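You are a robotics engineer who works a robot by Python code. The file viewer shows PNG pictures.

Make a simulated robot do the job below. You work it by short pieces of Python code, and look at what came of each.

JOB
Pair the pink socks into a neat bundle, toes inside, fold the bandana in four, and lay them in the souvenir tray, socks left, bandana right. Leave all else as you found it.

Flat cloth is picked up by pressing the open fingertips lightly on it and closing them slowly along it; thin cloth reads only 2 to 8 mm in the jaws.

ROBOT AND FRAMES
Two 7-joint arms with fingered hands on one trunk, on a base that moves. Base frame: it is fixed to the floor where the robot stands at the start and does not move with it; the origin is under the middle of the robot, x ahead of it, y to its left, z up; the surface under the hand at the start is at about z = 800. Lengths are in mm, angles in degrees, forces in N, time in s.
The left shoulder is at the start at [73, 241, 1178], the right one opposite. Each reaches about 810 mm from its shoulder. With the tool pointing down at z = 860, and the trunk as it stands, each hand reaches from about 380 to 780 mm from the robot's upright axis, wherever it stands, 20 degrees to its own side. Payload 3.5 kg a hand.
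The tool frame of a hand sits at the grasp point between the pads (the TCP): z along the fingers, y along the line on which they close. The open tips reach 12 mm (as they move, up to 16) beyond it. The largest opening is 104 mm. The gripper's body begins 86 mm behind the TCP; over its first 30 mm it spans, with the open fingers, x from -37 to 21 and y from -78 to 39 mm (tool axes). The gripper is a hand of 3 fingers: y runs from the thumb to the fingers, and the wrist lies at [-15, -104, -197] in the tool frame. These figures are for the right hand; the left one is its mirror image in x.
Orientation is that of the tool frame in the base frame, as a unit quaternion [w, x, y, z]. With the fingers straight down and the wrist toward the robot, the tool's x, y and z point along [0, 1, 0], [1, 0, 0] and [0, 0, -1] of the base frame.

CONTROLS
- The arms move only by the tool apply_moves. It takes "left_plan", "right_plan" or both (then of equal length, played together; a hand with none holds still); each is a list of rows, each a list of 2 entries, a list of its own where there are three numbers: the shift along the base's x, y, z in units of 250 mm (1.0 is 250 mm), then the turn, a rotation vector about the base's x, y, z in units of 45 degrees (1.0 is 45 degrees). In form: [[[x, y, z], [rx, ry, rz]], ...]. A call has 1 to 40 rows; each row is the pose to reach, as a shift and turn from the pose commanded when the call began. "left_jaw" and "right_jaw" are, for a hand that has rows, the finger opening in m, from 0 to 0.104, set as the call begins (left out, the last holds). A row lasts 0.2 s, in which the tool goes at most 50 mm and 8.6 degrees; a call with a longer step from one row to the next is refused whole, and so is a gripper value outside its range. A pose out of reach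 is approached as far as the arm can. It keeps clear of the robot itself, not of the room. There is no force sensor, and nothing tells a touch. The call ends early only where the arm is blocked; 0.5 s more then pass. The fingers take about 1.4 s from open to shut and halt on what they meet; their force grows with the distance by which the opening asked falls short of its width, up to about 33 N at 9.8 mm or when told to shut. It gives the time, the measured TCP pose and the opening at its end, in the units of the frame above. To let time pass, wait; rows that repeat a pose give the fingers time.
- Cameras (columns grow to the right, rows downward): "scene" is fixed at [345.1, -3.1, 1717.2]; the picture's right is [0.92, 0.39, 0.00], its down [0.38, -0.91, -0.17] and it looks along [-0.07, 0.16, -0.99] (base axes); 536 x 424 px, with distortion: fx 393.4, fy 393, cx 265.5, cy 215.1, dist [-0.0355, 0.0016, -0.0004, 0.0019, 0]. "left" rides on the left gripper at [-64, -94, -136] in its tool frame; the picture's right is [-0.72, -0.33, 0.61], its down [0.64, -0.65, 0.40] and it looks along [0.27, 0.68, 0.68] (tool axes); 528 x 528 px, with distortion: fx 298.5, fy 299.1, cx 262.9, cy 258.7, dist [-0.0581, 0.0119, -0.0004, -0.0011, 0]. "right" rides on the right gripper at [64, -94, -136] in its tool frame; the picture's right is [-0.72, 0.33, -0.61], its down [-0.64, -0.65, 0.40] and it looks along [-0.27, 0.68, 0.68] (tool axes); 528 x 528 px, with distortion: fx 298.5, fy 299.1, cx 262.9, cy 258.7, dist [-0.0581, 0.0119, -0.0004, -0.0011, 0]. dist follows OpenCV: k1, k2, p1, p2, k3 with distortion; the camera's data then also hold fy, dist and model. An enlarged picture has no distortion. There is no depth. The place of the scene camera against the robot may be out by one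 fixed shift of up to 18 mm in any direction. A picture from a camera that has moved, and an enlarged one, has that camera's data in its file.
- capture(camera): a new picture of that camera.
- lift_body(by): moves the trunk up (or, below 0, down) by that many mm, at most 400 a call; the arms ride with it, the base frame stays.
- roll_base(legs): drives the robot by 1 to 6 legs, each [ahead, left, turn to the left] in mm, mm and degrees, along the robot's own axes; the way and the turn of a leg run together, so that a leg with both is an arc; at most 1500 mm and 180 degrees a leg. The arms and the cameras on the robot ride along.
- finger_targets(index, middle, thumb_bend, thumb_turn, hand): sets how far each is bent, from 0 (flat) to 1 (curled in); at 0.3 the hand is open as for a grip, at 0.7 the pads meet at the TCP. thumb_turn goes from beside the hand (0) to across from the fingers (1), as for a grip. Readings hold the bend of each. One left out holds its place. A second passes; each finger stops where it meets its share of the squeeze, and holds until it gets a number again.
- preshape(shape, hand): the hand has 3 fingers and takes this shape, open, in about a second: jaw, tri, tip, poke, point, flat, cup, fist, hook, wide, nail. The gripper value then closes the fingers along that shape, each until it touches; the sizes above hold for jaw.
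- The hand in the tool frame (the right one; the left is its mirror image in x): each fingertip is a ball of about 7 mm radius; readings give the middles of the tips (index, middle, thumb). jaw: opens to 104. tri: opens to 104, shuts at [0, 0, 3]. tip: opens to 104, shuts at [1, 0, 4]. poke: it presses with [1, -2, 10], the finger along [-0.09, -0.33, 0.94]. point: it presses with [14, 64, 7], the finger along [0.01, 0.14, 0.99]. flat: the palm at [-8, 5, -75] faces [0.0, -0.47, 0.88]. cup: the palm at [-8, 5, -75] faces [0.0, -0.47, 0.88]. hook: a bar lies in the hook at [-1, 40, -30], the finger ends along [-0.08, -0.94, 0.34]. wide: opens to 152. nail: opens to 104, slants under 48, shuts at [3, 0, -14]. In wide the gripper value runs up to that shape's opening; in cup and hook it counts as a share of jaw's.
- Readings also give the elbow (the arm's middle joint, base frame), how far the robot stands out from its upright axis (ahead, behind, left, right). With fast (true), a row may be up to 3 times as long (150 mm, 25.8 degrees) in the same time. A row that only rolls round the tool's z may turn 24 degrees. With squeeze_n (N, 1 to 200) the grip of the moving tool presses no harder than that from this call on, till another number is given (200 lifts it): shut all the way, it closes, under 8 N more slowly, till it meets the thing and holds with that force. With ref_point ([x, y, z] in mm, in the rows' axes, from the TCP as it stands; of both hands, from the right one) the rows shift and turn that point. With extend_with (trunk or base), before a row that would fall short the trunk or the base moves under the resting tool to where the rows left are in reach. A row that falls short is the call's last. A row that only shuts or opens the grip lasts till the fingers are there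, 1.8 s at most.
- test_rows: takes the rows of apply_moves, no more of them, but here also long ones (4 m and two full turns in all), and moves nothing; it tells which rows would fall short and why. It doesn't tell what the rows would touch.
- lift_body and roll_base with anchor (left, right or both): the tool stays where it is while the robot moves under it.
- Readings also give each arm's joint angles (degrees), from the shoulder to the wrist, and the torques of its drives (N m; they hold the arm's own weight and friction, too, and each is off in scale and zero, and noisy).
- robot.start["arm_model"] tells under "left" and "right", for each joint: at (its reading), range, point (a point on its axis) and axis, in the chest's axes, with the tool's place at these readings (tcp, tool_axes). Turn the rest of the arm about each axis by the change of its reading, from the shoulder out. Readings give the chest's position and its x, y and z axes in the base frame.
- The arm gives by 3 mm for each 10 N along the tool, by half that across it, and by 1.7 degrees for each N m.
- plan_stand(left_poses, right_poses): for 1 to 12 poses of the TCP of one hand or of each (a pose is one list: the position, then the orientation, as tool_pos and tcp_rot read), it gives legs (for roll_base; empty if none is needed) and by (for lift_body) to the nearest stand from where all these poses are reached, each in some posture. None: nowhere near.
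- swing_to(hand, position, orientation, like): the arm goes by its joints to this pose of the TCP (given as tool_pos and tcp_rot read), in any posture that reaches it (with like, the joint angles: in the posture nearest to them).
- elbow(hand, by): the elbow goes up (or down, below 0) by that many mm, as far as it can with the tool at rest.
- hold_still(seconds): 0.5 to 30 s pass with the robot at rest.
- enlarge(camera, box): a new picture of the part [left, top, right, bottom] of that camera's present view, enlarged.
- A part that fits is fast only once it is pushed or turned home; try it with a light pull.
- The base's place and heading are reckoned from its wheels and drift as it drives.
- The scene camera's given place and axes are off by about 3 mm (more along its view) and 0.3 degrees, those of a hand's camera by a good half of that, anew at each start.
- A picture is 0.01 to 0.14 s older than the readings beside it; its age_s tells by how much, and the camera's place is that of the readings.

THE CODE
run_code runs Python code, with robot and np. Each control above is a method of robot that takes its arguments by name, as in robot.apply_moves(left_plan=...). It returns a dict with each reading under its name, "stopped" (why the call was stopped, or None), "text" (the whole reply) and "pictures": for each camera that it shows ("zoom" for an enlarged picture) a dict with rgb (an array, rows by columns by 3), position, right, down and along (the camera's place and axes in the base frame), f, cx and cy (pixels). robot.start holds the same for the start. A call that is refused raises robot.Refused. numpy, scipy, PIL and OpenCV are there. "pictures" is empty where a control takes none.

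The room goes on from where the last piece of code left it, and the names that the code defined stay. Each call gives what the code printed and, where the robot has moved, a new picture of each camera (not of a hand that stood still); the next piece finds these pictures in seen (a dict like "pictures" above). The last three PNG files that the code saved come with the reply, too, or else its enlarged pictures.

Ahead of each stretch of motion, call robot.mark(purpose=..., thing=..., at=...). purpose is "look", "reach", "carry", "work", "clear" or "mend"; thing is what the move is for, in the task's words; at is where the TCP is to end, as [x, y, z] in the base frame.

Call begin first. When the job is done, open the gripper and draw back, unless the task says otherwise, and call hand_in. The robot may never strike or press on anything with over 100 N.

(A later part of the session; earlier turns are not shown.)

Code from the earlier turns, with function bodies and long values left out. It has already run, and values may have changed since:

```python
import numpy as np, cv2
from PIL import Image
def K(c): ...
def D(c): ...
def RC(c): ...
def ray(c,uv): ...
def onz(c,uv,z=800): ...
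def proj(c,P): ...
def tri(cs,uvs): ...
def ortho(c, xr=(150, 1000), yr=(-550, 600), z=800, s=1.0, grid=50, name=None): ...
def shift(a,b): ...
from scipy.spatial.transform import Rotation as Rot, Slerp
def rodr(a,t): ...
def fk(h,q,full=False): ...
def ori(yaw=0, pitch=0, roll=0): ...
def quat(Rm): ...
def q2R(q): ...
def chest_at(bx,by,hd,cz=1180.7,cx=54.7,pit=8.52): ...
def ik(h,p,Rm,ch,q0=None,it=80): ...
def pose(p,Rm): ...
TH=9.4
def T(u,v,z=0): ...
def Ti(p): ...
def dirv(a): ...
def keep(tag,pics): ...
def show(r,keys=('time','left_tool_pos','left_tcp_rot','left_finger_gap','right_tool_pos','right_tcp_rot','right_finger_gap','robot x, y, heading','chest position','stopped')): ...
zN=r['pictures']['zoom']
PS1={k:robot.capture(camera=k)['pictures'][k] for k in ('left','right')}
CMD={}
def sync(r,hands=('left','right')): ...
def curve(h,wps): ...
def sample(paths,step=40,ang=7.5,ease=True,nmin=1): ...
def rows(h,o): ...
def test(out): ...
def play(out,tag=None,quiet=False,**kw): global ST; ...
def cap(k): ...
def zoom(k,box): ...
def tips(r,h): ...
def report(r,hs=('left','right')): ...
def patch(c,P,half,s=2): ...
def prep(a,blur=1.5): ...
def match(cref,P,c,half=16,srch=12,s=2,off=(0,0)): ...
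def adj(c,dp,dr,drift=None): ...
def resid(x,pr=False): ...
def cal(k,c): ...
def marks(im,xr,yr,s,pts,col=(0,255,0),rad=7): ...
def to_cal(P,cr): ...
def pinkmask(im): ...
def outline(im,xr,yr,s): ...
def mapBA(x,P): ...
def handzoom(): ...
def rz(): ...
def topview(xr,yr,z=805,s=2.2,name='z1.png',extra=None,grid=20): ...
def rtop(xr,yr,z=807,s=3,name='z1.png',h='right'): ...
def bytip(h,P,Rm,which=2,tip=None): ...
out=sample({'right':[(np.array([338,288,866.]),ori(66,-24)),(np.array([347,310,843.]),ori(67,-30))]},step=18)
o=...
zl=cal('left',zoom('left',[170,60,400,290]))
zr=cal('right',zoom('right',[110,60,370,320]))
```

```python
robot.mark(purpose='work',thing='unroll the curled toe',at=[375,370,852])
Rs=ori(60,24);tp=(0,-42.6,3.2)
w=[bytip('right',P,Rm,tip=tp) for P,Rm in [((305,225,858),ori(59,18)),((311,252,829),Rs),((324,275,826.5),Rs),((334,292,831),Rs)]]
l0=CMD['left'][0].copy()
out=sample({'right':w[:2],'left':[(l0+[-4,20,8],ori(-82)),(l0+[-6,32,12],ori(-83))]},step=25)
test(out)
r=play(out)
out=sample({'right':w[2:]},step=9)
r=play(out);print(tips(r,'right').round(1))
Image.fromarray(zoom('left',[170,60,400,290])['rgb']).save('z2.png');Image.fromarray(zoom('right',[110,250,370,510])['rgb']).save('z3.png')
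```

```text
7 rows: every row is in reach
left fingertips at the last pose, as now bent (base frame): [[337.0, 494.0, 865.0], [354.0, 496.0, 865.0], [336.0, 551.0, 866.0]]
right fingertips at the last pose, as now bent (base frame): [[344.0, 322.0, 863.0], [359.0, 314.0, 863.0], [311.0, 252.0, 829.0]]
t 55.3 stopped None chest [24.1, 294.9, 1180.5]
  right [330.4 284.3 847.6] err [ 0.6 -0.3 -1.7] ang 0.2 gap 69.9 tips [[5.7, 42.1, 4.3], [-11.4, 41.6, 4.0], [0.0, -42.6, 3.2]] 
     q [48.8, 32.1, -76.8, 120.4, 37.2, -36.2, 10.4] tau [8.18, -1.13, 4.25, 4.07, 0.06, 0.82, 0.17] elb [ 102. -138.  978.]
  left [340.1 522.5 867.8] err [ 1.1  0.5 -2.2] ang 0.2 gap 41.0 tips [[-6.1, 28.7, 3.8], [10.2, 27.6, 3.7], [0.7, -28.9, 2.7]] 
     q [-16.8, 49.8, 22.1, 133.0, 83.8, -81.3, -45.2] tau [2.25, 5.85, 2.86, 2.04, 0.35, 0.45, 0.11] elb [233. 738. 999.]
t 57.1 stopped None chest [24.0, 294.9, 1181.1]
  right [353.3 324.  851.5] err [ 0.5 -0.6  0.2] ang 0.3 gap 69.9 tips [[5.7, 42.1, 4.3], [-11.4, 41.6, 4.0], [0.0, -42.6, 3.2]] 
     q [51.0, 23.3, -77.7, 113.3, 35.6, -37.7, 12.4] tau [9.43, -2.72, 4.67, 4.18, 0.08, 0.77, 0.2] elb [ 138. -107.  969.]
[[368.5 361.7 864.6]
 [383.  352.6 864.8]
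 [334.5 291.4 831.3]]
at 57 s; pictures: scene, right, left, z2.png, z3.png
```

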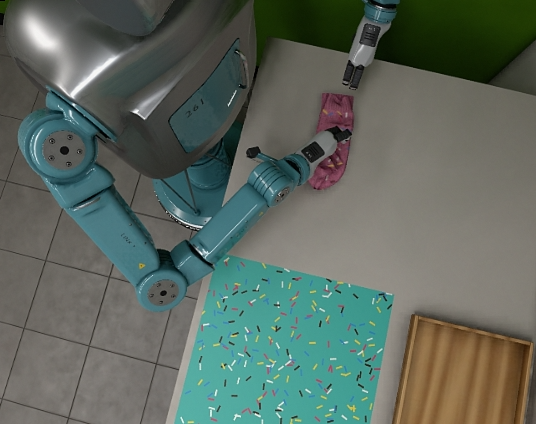

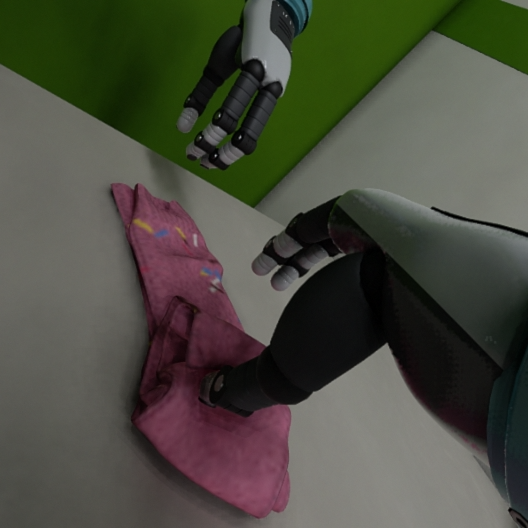

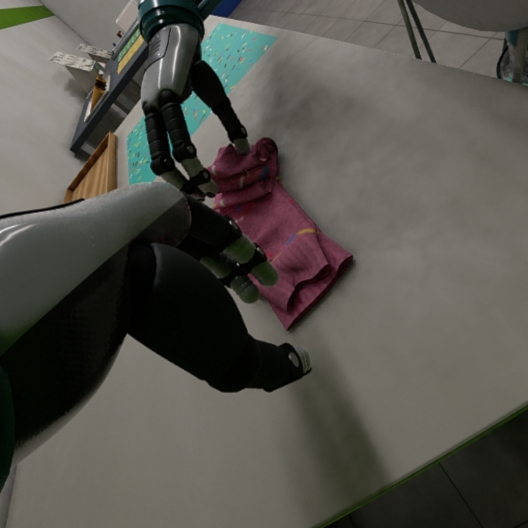

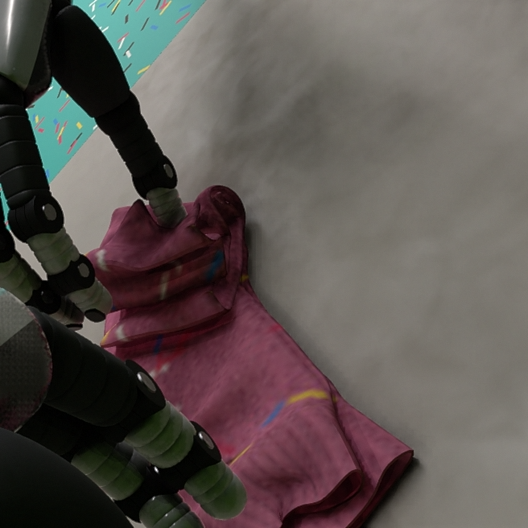

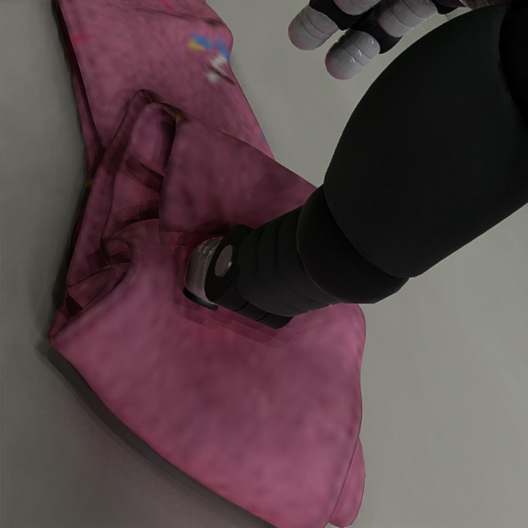

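```python
w=[bytip('right',P,Rs,tip=tp) for P in [(343,306,839),(353,324,842),(361,340,839)]]
out=sample({'right':w},step=9)
r=play(out);print(tips(r,'right').round(1))
Image.fromarray(zoom('left',[180,110,340,270])['rgb']).save('z2.png');Image.fromarray(zoom('right',[110,268,370,528])['rgb']).save('z3.png')
```

```text
t 59.1 stopped None chest [24.0, 295.0, 1181.1]
  right [379.7 373.6 859.4] err [-0.1  1.   0.1] ang 0.3 gap 69.9 tips [[5.7, 42.1, 4.3], [-11.4, 41.6, 4.0], [0.0, -42.6, 3.2]] 
     q [53.3, 12.8, -77.5, 104.2, 35.6, -39.6, 12.7] tau [9.37, -3.9, 4.5, 4.17, -0.06, 0.74, 0.13] elb [170. -65. 969.]
[[394.9 411.3 872.5]
 [409.4 402.2 872.7]
 [360.9 341.  839.2]]
at 59 s; pictures: scene, right, z2.png, z3.png
```

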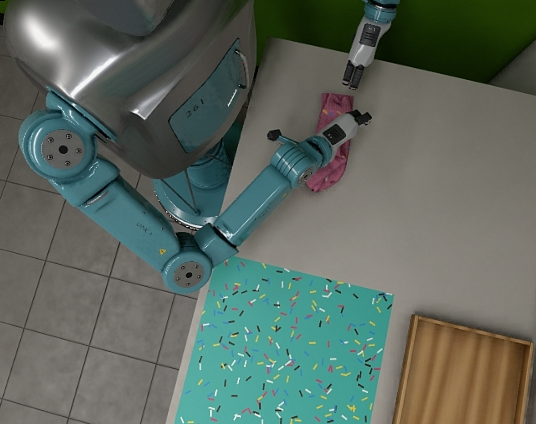

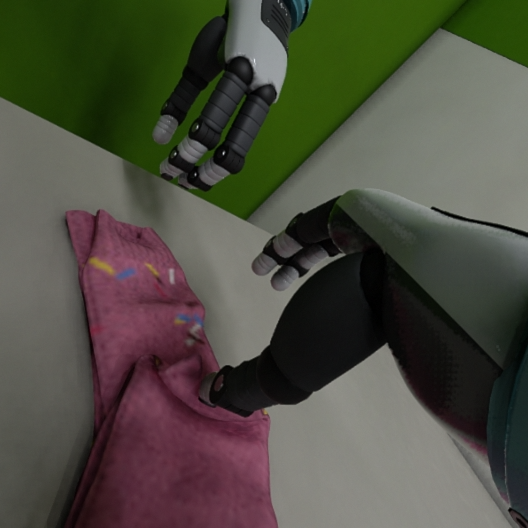

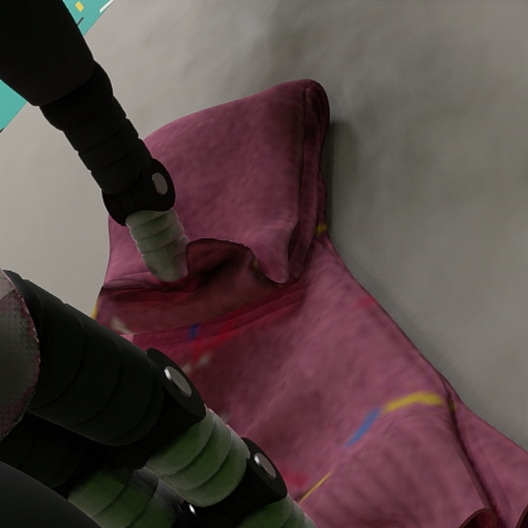

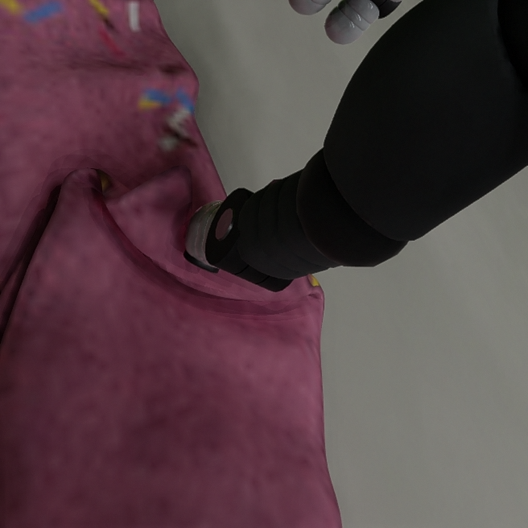

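```python
w=[bytip('right',P,Rs,tip=tp) for P in [(367,352,836),(373,364,835)]]
o1=sample({'right':w},step=9)
r=play(o1,quiet=True)
robot.mark(purpose='clear',thing='socks',at=[325,190,890])
out=sample({'right':[(CMD['right'][0]+[0,2,22],ori(60,22)),(np.array([365,320,900.]),ori(60,14)),(np.array([325,190,892.]),ori(60,4))]},step=35)
r=play(out)
Image.fromarray(zoom('left',[180,110,340,270])['rgb']).save('z2.png');Image.fromarray(zoom('right',[110,100,370,360])['rgb']).save('z3.png')
_=topview((240,460),(180,540),z=812,s=2.8,name='z1.png')
```

```text
t 63.0 stopped None chest [24.0, 294.7, 1180.5]
  right [323.9 187.7 891.9] err [-1.1 -2.3 -0.1] ang 0.4 gap 69.9 tips [[5.7, 42.1, 4.3], [-11.4, 41.6, 4.0], [0.0, -42.6, 3.2]] 
     q [64.2, 40.1, -73.2, 126.9, 60.7, -58.8, 7.2] tau [10.13, -0.18, 5.17, 2.28, 0.13, 0.57, 0.16] elb [ 115. -186. 1046.]
at 63 s; pictures: scene, right, z2.png, z3.png, z1.png
```

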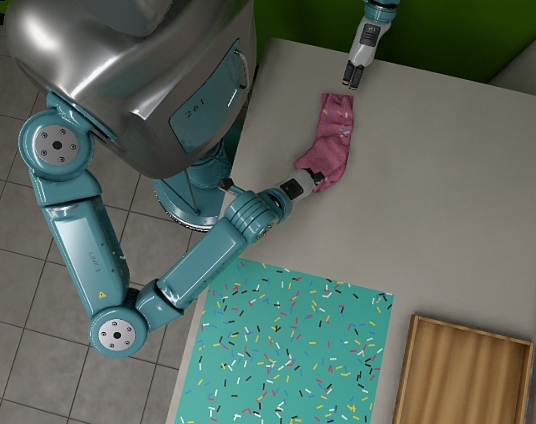

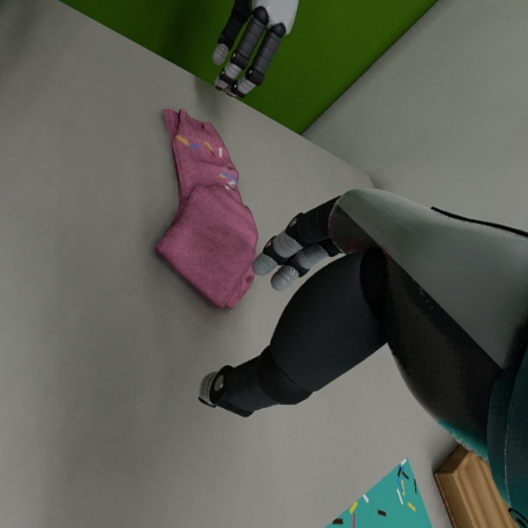

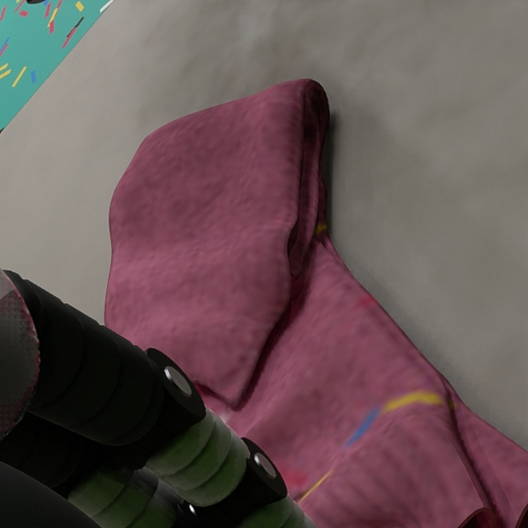

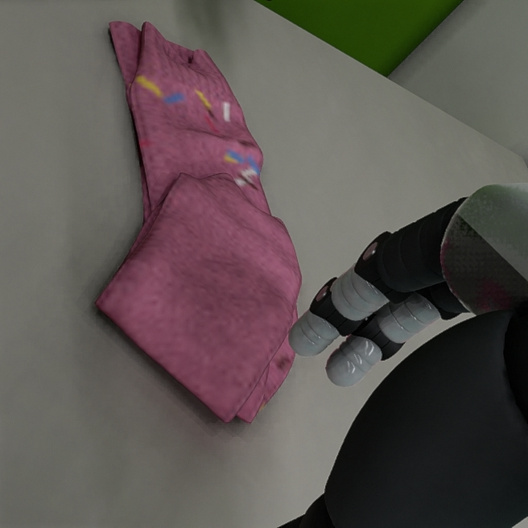

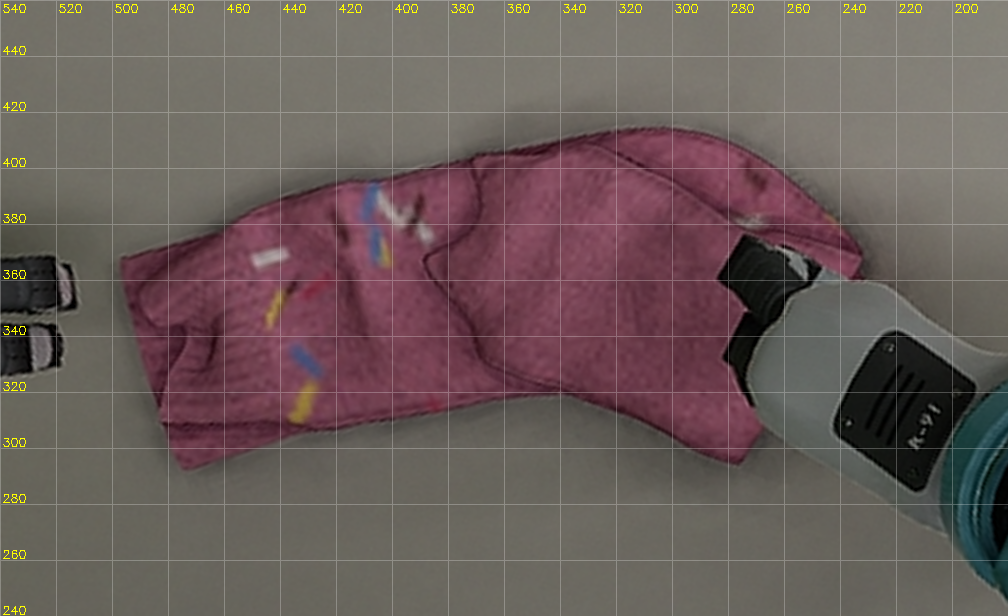

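```python
robot.mark(purpose='reach',thing='both cuffs',at=[341,448,812])
pl=np.array([340.,449,812.0])
r0=CMD['right'][0].copy()
out=sample({'left':[(pl+[0,8,26],ori(-76,2)),(pl+[0,0,6],ori(-74,2.5))],'right':[(np.array([345,100,908.]),ori(58,2)),(np.array([355,62,915.]),ori(56,0))]},step=25)
r=play(out,left_jaw=0.050)
print(tips(r,'left').round(1))
c=rtop((260,440),(330,540),h='left',s=4)
```

```text
t 64.8 stopped None chest [23.0, 294.2, 1182.1]
  left [339.8 449.1 816.8] err [-0.2  0.1 -1.2] ang 0.3 gap 48.0 tips [[-5.5, 31.6, 3.8], [11.5, 31.5, 4.2], [0.1, -33.1, 4.0]] 
     q [-11.0, 41.1, 2.5, 133.8, 62.3, -72.4, -33.0] tau [1.58, 4.5, 2.55, 3.19, 0.29, 0.49, 0.12] elb [221. 699. 956.]
  right [354.5  60.7 914.6] err [-0.5 -1.3 -0.4] ang 0.2 gap 69.9 tips [[5.7, 42.1, 4.3], [-11.4, 41.6, 4.0], [0.0, -42.6, 3.2]] 
     q [68.5, 54.9, -67.1, 118.9, 81.6, -59.6, -12.5] tau [10.23, 1.65, 5.37, 1.74, 0.14, 0.4, 0.23] elb [  56. -224. 1092.]
[[343.4 417.1 814.3]
 [359.7 421.9 813.8]
 [330.7 480.7 811.5]]
at 65 s; pictures: scene, right, left, z1.png
```

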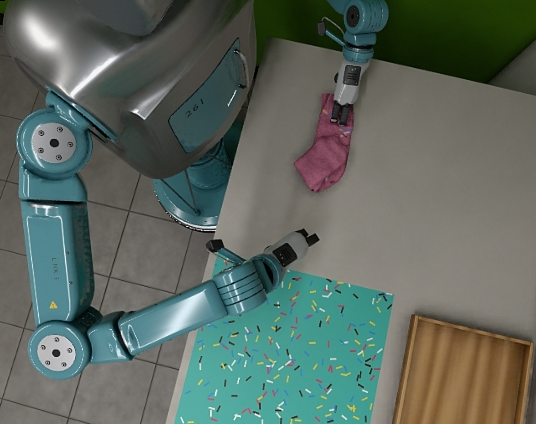

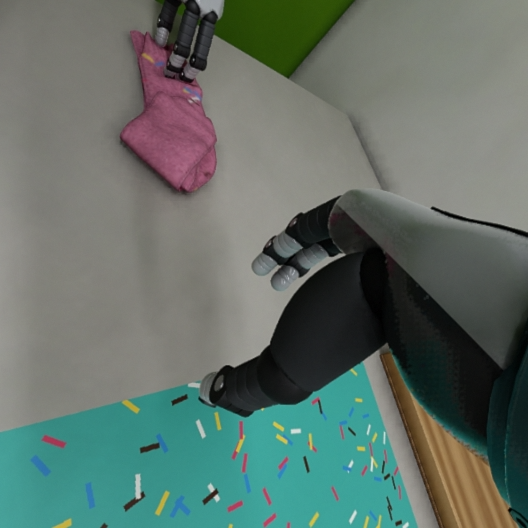

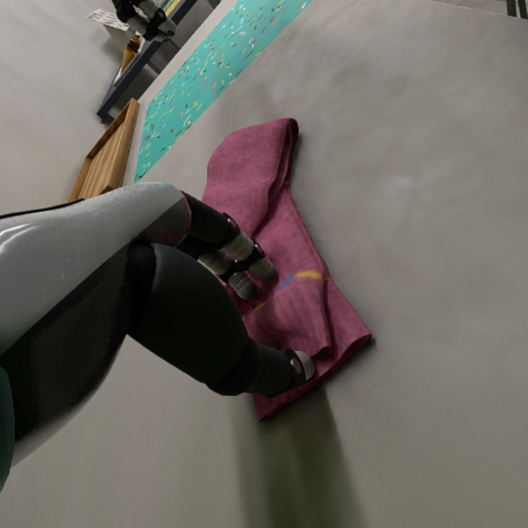

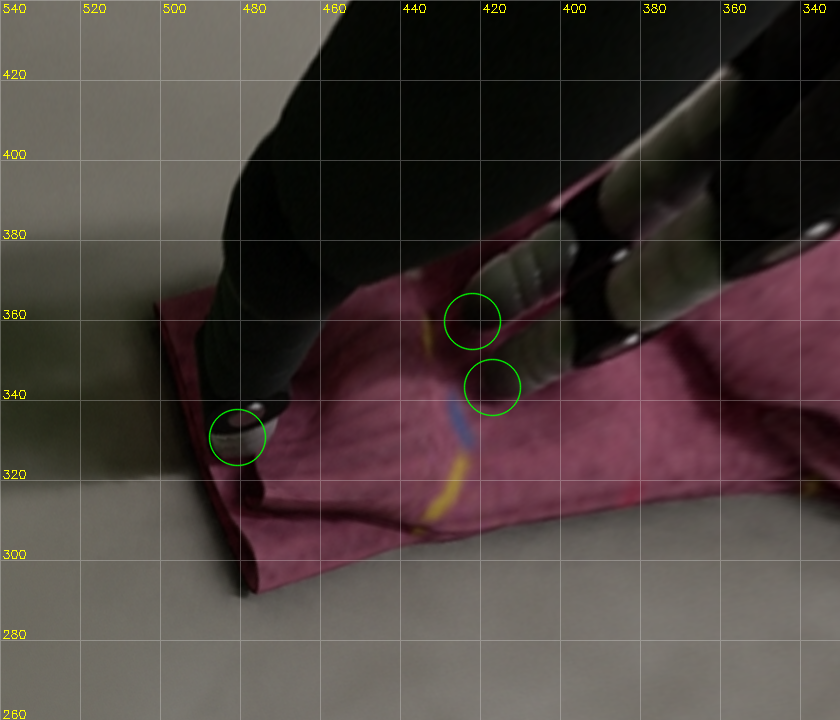

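```python
r=play({'left':[(np.r_[pl[:2],813.5],ori(-74,2)),(np.r_[pl[:2],811.5],ori(-74,2))]},quiet=True);print(tips(r,'left').round(1))
o={'left':[(np.r_[pl[:2],811.0]+min(1,(i+1)/8)*21*dirv(-74),ori(-74,2)) for i in range(9)]}
r=play(o,left_jaw=0.0,squeeze_n=14);print(tips(r,'left').round(1))
Image.fromarray(zoom('left',[170,200,430,460])['rgb']).save('z2.png');Image.fromarray(zoom('right',[110,0,250,140])['rgb']).save('z3.png')
```

```text
[[343.2 417.9 810.5]
 [359.5 422.7 810.1]
 [330.5 481.6 808.1]]
t 67.7 stopped None chest [22.7, 293.7, 1182.0]
  left [348.1 427.1 814.2] err [ 2.3 -1.7  3.2] ang 0.3 gap 1.3 tips [[-6.6, 3.0, 3.3], [11.3, 3.8, 3.9], [1.2, -16.9, 4.7]] 
     q [-5.7, 39.1, -3.2, 132.9, 58.1, -73.7, -30.1] tau [-0.44, 4.43, 1.12, 0.8, -0.69, -1.31, -0.03] elb [235. 681. 944.]
[[342.6 422.3 811. ]
 [360.1 426.5 810.5]
 [344.6 443.5 808.9]]
at 68 s; pictures: scene, left, z2.png, z3.png
```

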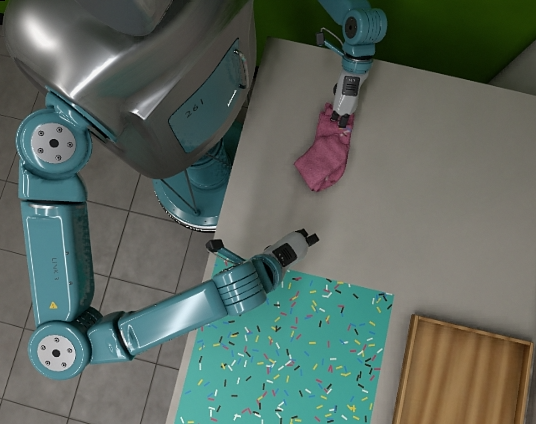

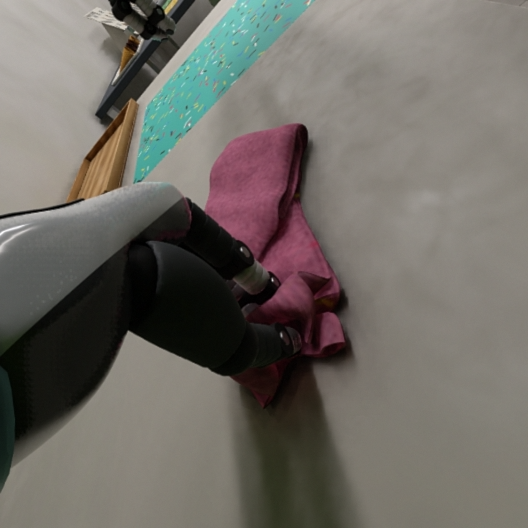

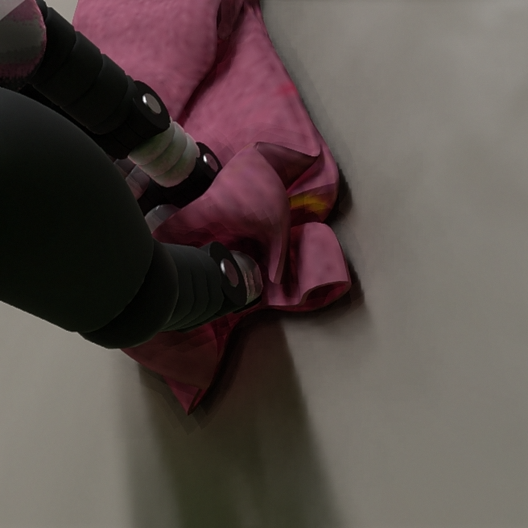

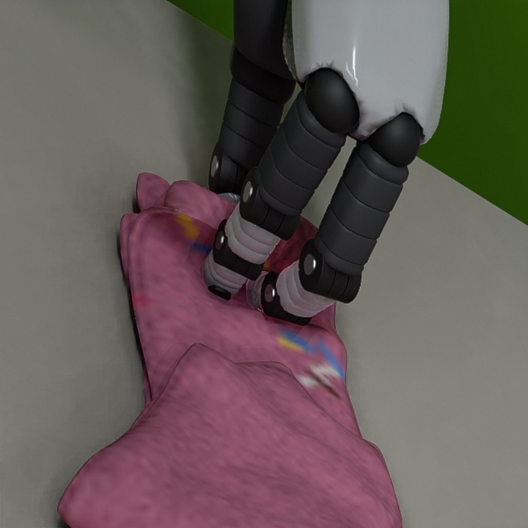

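```python
robot.mark(purpose='work',thing='fold the cuffs over the toes',at=[354,340,848])
out=sample({'left':[(np.array([347,426,830.]),ori(-75,0)),(np.array([352,402,860.]),ori(-82,-8))]},step=14)
r=play(out)
Image.fromarray(zoom('left',[170,200,430,460])['rgb']).save('z2.png');Image.fromarray(zoom('right',[110,0,270,160])['rgb']).save('z3.png')
```

```text
t 69.2 stopped None chest [23.3, 294.1, 1182.0]
  left [353.  402.6 858.3] err [ 1.   0.6 -1.7] ang 0.4 gap 0.1 tips [[-9.1, 3.3, 4.2], [11.3, 3.8, 3.9], [-0.8, -15.7, 3.6]] 
     q [17.4, 38.6, -17.4, 133.7, 58.7, -93.6, -19.9] tau [4.64, 3.34, 2.72, 2.49, 0.28, 0.39, 0.08] elb [320. 639. 944.]
at 69 s; pictures: scene, left, z2.png, z3.png
```

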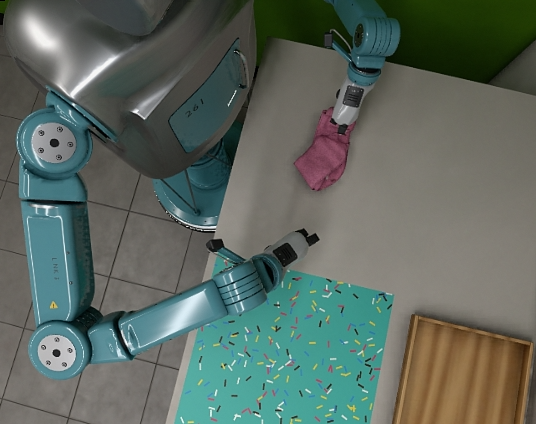

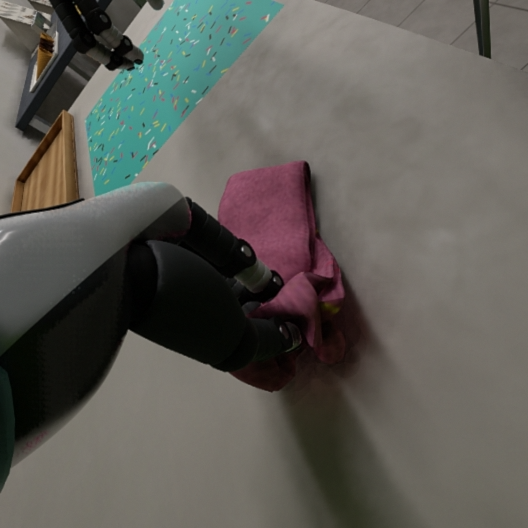

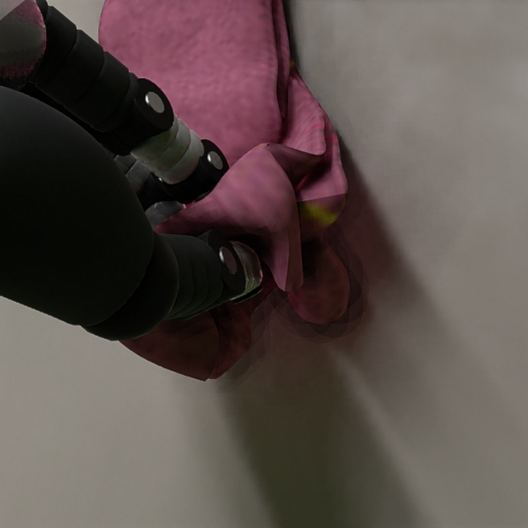

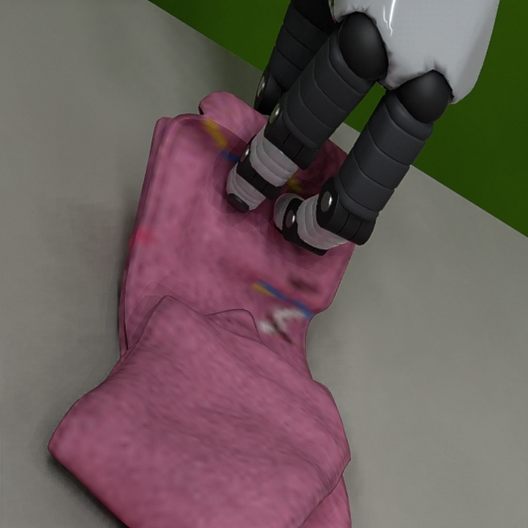

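```python
out=sample({'left':[(np.array([357,368,866.]),ori(-92,-18)),(np.array([353,336,851.]),ori(-101,-30))]},step=14)
test(out)
r=play(out)
Image.fromarray(zoom('left',[170,200,430,460])['rgb']).save('z2.png');Image.fromarray(zoom('right',[100,30,270,200])['rgb']).save('z3.png')
c=rtop((260,440),(220,460),h='left',s=3.5,z=820)
```

```text
7 rows: every row is in reach
left fingertips at the last pose, as now bent (base frame): [[345.0, 337.0, 845.0], [364.0, 333.0, 844.0], [356.0, 351.0, 854.0]]
t 71.1 stopped None chest [23.1, 294.8, 1180.1]
  left [354.5 336.5 850. ] err [ 1.5  0.5 -1. ] ang 0.1 gap 0.1 tips [[-8.4, 2.4, 4.3], [11.3, 3.8, 3.9], [-0.8, -15.7, 3.6]] 
     q [53.0, 28.6, -59.8, 118.6, 57.6, -103.8, -13.0] tau [7.12, 1.21, 3.59, 2.36, 0.05, 0.2, 0.03] elb [422. 529. 991.]
at 71 s; pictures: scene, left, z2.png, z3.png, z1.png
```

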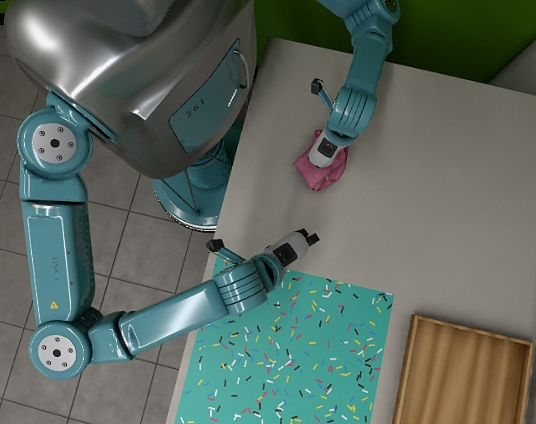

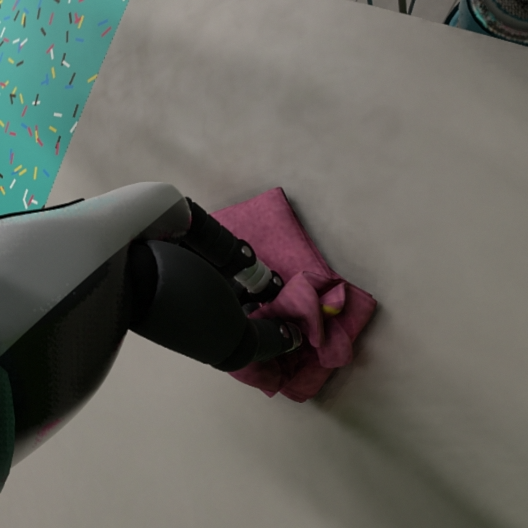

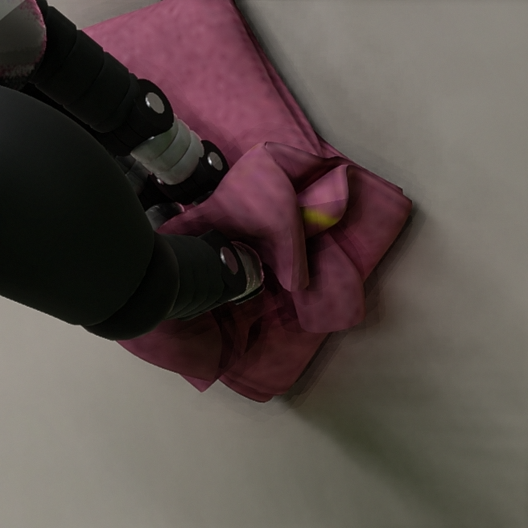

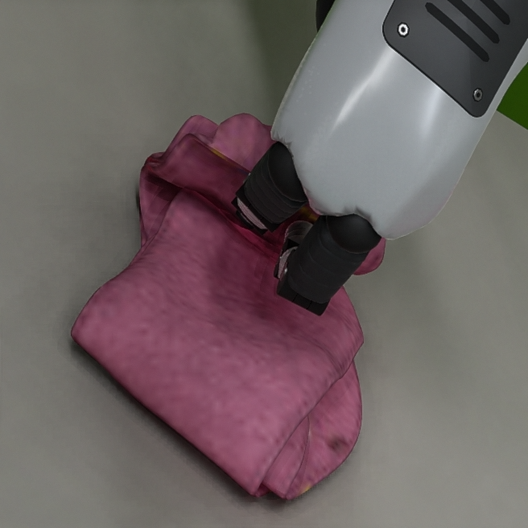

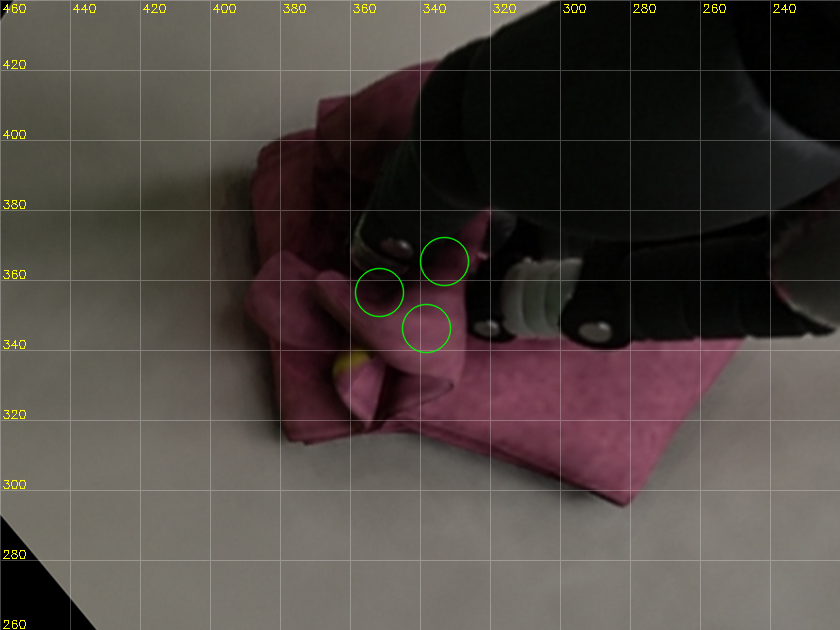

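```python
r=play(sample({'left':[(np.array([349,314,847.]),ori(-102,-32))]},step=10),quiet=True)
o={'left':[(np.array([348,310,851.]),ori(-102,-32)),(np.array([347,306,857.]),ori(-102,-32)),(np.array([347,304,866.]),ori(-102,-30)),(np.array([347,308,880.]),ori(-102,-24)),(np.array([349,322,892.]),ori(-101,-16)),(np.array([351,342,898.]),ori(-100,-8)),(np.array([353,360,900.]),ori(-100,0))]}
r=play(o,left_jaw=0.070,squeeze_n=200)
Image.fromarray(zoom('left',[190,130,430,370])['rgb']).save('z2.png');Image.fromarray(zoom('right',[100,50,260,210])['rgb']).save('z3.png')
_=topview((260,440),(220,440),z=820,s=3.5,name='z1.png')
```

```text
t 74.1 stopped None chest [23.3, 295.0, 1180.8]
  left [353.4 358.5 898.6] err [ 0.4 -1.5 -1.4] ang 0.3 gap 68.3 tips [[-5.7, 41.9, 4.1], [10.4, 42.1, 3.3], [-0.7, -42.9, 2.5]] 
     q [43.4, 53.4, -43.4, 129.0, 81.7, -72.7, -26.6] tau [5.88, 3.71, 3.6, 1.78, 0.26, 0.58, 0.07] elb [ 399.  657. 1030.]
at 74 s; pictures: scene, left, z2.png, z3.png, z1.png
```

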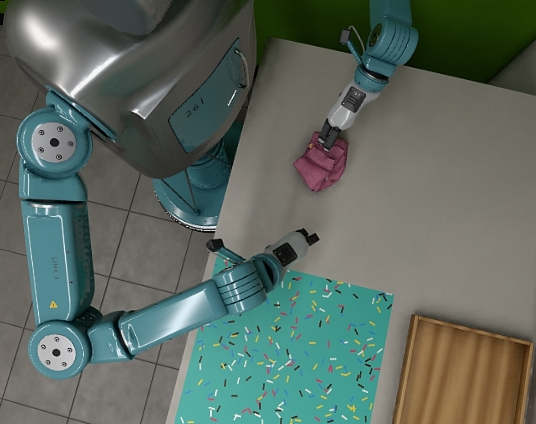

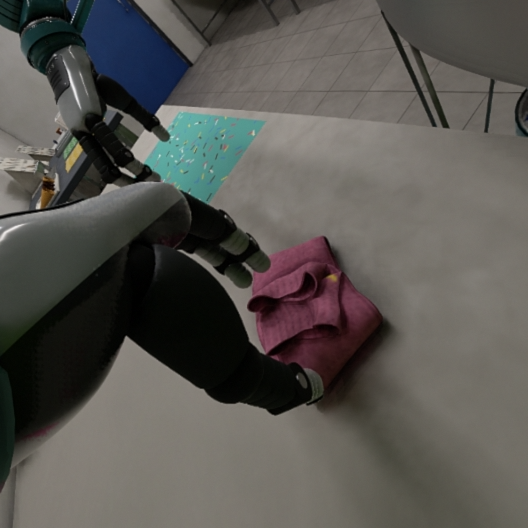

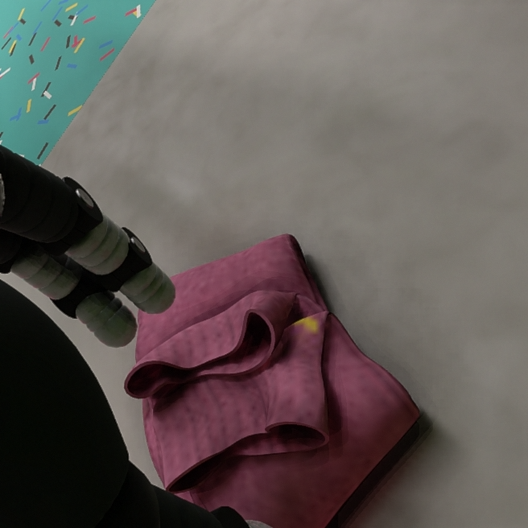

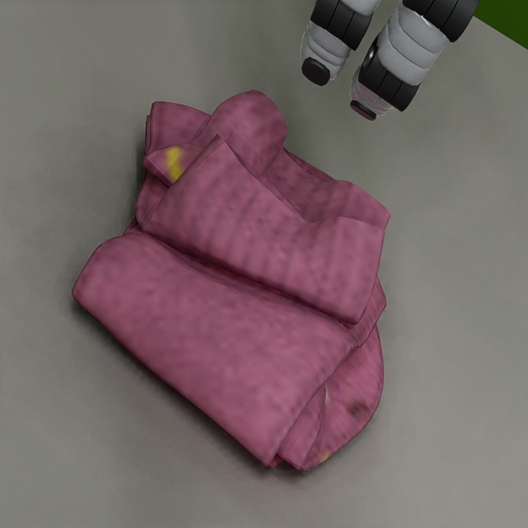

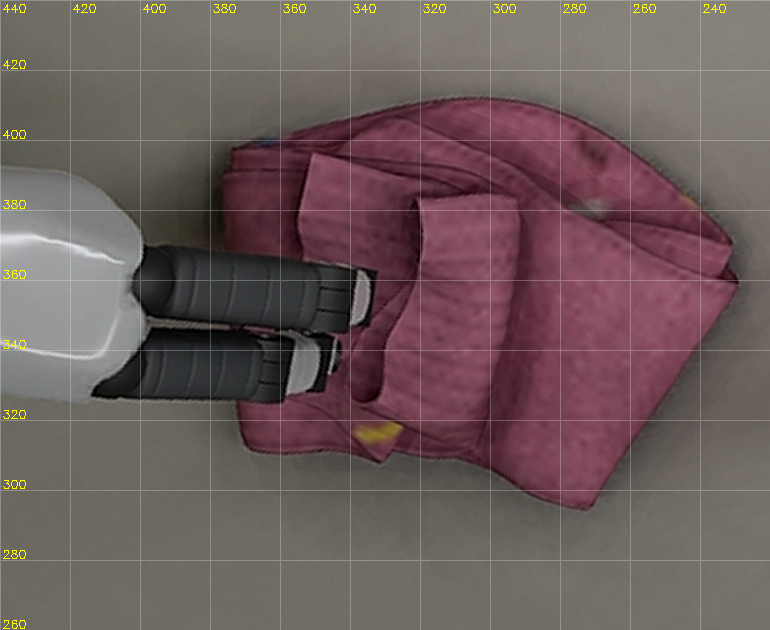

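```python
zl=cal('left',zoom('left',[190,130,430,370]));zr=cal('right',zoom('right',[100,50,260,210]));zc=cal('scene',zoom('scene',[285,120,365,200]))
Image.fromarray(zc['rgb']).save('z1.png')
for n,a,b in [('yellow',(308,323),(175,162)),('B inner corner',(258,312),(221,137)),('B outer corner',(127,385),(384,227)),('A outer corner',(167,486),(389,215)),('A inner top',(296,423),(252,91)),('fold inner corner',(419,410),(153,103)),('toe fold inner',(291,236),(76,290)),('B hinge inner',(292,294),(146,226))]:
    P,e=tri([zl,zr],[a,b]);print(n,P.round(1),e)
Image.fromarray(zoom('left',[230,220,400,390])['rgb']).save('z2.png')
```

```text
yellow [317.1 326.5 832.2] [array([ 0.9, -0.7]), array([1.2, 0.6])]
B inner corner [325.3 321.7 852.2] [array([ 1.4, -1. ]), array([1.8, 0.8])]
B outer corner [379.5 306.1 861.1] [array([ 0.2, -0.1]), array([0.2, 0. ])]
A outer corner [393.7 338.9 845. ] [array([ 0.8, -0.4]), array([0.8, 0.1])]
A inner top [339.9 361.2 848.7] [array([ 7.1, -4.7]), array([7.7, 3. ])]
fold inner corner [313.2 372.4 817.9] [array([ 2. , -1.5]), array([2.2, 1.2])]
toe fold inner [294.9 273.7 811.2] [array([ 0.7, -0.6]), array([1.3, 0.6])]
B hinge inner [312.7 303.7 821.1] [array([ 2.2, -1.7]), array([3.4, 1.5])]
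at 74 s; pictures: z1.png, z2.png
```

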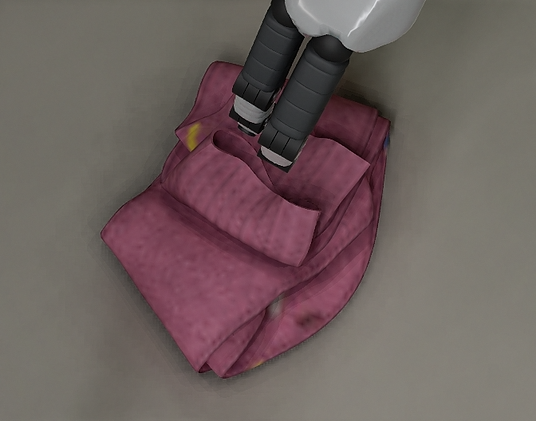

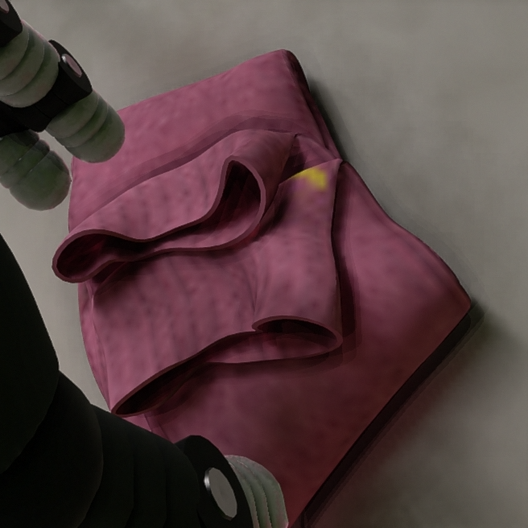

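```python
robot.mark(purpose='work',thing='smooth the cuffs over the bundle',at=[333,225,858])
Rs=ori(-102,24);tp=(-0.7,-42.9,2.5)
w=[bytip('left',P,Rm,tip=tp) for P,Rm in [((364,388,862),ori(-101,16)),((364,373,842),Rs)]]
o1=sample({'left':w},step=18)
r=play(o1,quiet=True)
w=[bytip('left',P,Rs,tip=tp) for P in [(361,356,839),(357,338,842),(352,315,845),(347,292,843),(343,272,839)]]
out=sample({'left':w},step=10);test(out)
r=play(out);print(tips(r,'left').round(1))
Image.fromarray(zoom('left',[190,268,450,528])['rgb']).save('z2.png');Image.fromarray(zoom('right',[100,50,260,210])['rgb']).save('z3.png')
```

```text
12 rows: every row is in reach
left fingertips at the last pose, as now bent (base frame): [[322.0, 197.0, 871.0], [339.0, 193.0, 871.0], [344.0, 272.0, 837.0]]
t 78.2 stopped None chest [23.2, 295.3, 1180.8]
  left [335.9 234.  858.8] err [ 0.2 -0.5  0.1] ang 0.1 gap 68.4 tips [[-5.7, 41.9, 4.1], [10.4, 42.1, 3.3], [-0.7, -42.9, 2.5]] 
     q [33.7, 37.2, -47.0, 115.3, 82.5, -52.7, -43.7] tau [6.32, 1.9, 3.21, 2.83, 0.43, 0.79, 0.07] elb [369. 594. 956.]
[[322.  196.1 872. ]
 [337.7 192.9 872.8]
 [343.2 271.5 839.1]]
at 78 s; pictures: scene, left, z2.png, z3.png
```

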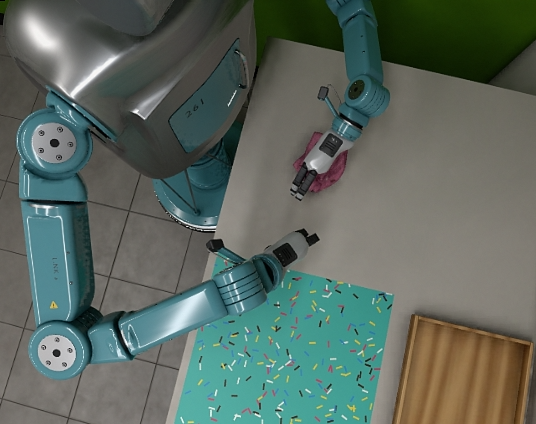

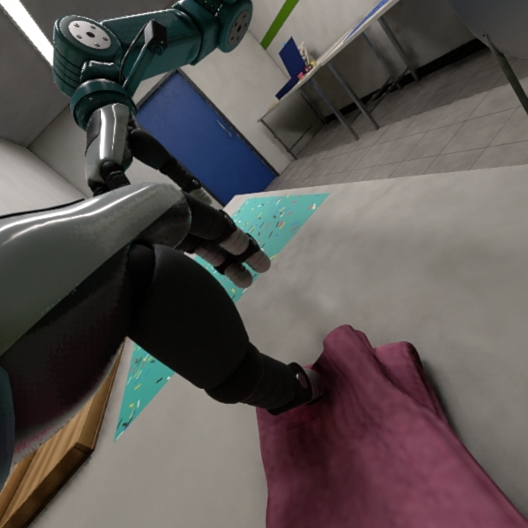

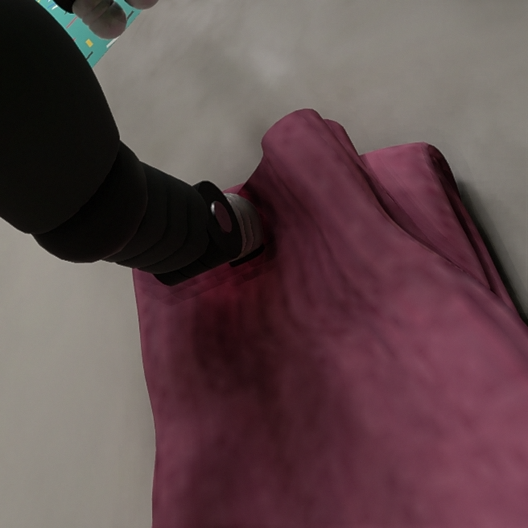

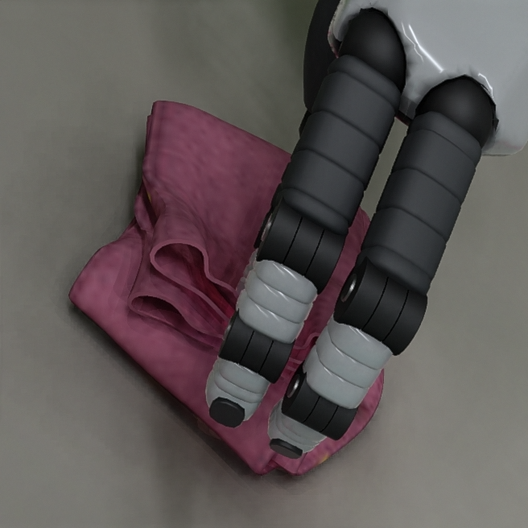

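```python
cN=cal('scene',zN)
def orthoT(c,ur,vr,z=801,s=2,grid=20,name=None):
    c2=dict(c);Rz=Rot.from_euler('z',-TH,degrees=True).as_matrix()
    for k in ('position','right','down','along'): c2[k]=Rz@np.array(c[k],float)
    return ortho(c2,ur,vr,z,s,grid,name)
cN=cal('scene',zoom('scene',[165,240,410,424]))
orthoT(cN,(180,680),(-470,20),name='z1.png')
orthoT(cal('right',PS1['right']),(180,1000),(-680,20),s=1.3,grid=50,name='z2.png')
def chT(u0,v0,h): 
    b=T(u0,v0);return chest_at(b[0],b[1],TH+h)
def PT(u,v,z,yaw,p=0): return T(u,v,z),ori(TH+yaw,p)
def keyposes(phi,uc,vc):
    d=dirv(phi)[:2];n=dirv(phi+90)[:2];C=np.array([uc,vc]);K_=[]
    for h,sg in (('left',1),('right',-1)):
        K_.append((h,)+PT(422,-231+sg*187,811,0))
        K_.append((h,)+PT(*(C+100*d+sg*187*n),1000,phi,25))
        K_.append((h,)+PT(*(C-85*d+sg*187*n),822,phi,35))
        K_.append((h,)+PT(*(C+sg*84*d),811,phi-90+5))
        K_.append((h,)+PT(*(C+sg*84*d),1020,phi-90+5,20))
    return K_
rng=np.random.default_rng(0)
def score(x):
    ch=chT(*x[:3]);mg=[]
    for h,p,Rm in keyposes(*x[3:]):
        q,e,m,el=ik(h,p,Rm,ch,it=35);mg.append(min(m,q[3]-25) if e<4 else -e)
    return min(mg),np.round(mg).astype(int).tolist()
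import time
t=time.time();best=None
for x in ([-80,0,-25,20,450,-231],[-120,-100,-15,30,440,-231],[-20,80,-35,10,460,-231]):
    x=np.array(x,float);s_=score(x);print(x,s_,time.time()-t)
    if best is None or s_[0]>best[1][0]: best=(x,s_)
while time.time()-t<50:
    x=best[0]+rng.normal(size=6)*[25,30,5,5,15,25]*rng.choice([.4,1])
    hu=207*np.sin(np.radians(abs(x[3])))+104*np.cos(np.radians(x[3]))
    if x[4]+hu>645 or x[4]-hu<225 or x[0]>80 or not -330<x[5]<-130: continue
    s_=score(x)
    if s_[0]>best[1][0]: best=(x,s_)
print(best[0].round(),best[1])
```

```text
[ -80.    0.  -25.   20.  450. -231.] (np.float64(-15.934544095577468), [15, 1, 7, 31, 38, 49, -16, 40, 6, 4]) 0.40796542167663574
[-120. -100.  -15.   30.  440. -231.] (np.float64(-13.307689623178222), [24, 1, 7, 32, 39, 51, -13, 41, 6, 4]) 0.8090200424194336
[ -20.   80.  -35.   10.  460. -231.] (np.float64(-8.22173799477185), [7, 1, 7, 32, 39, 38, -8, 43, 5, 4]) 1.0114350318908691
[  -9.   61.  -37.   11.  393. -298.] (np.float64(3.6330649230440315), [6, 4, 5, 30, 35, 42, 15, 41, 4, 4])
at 78 s; pictures: z1.png, z2.png
```

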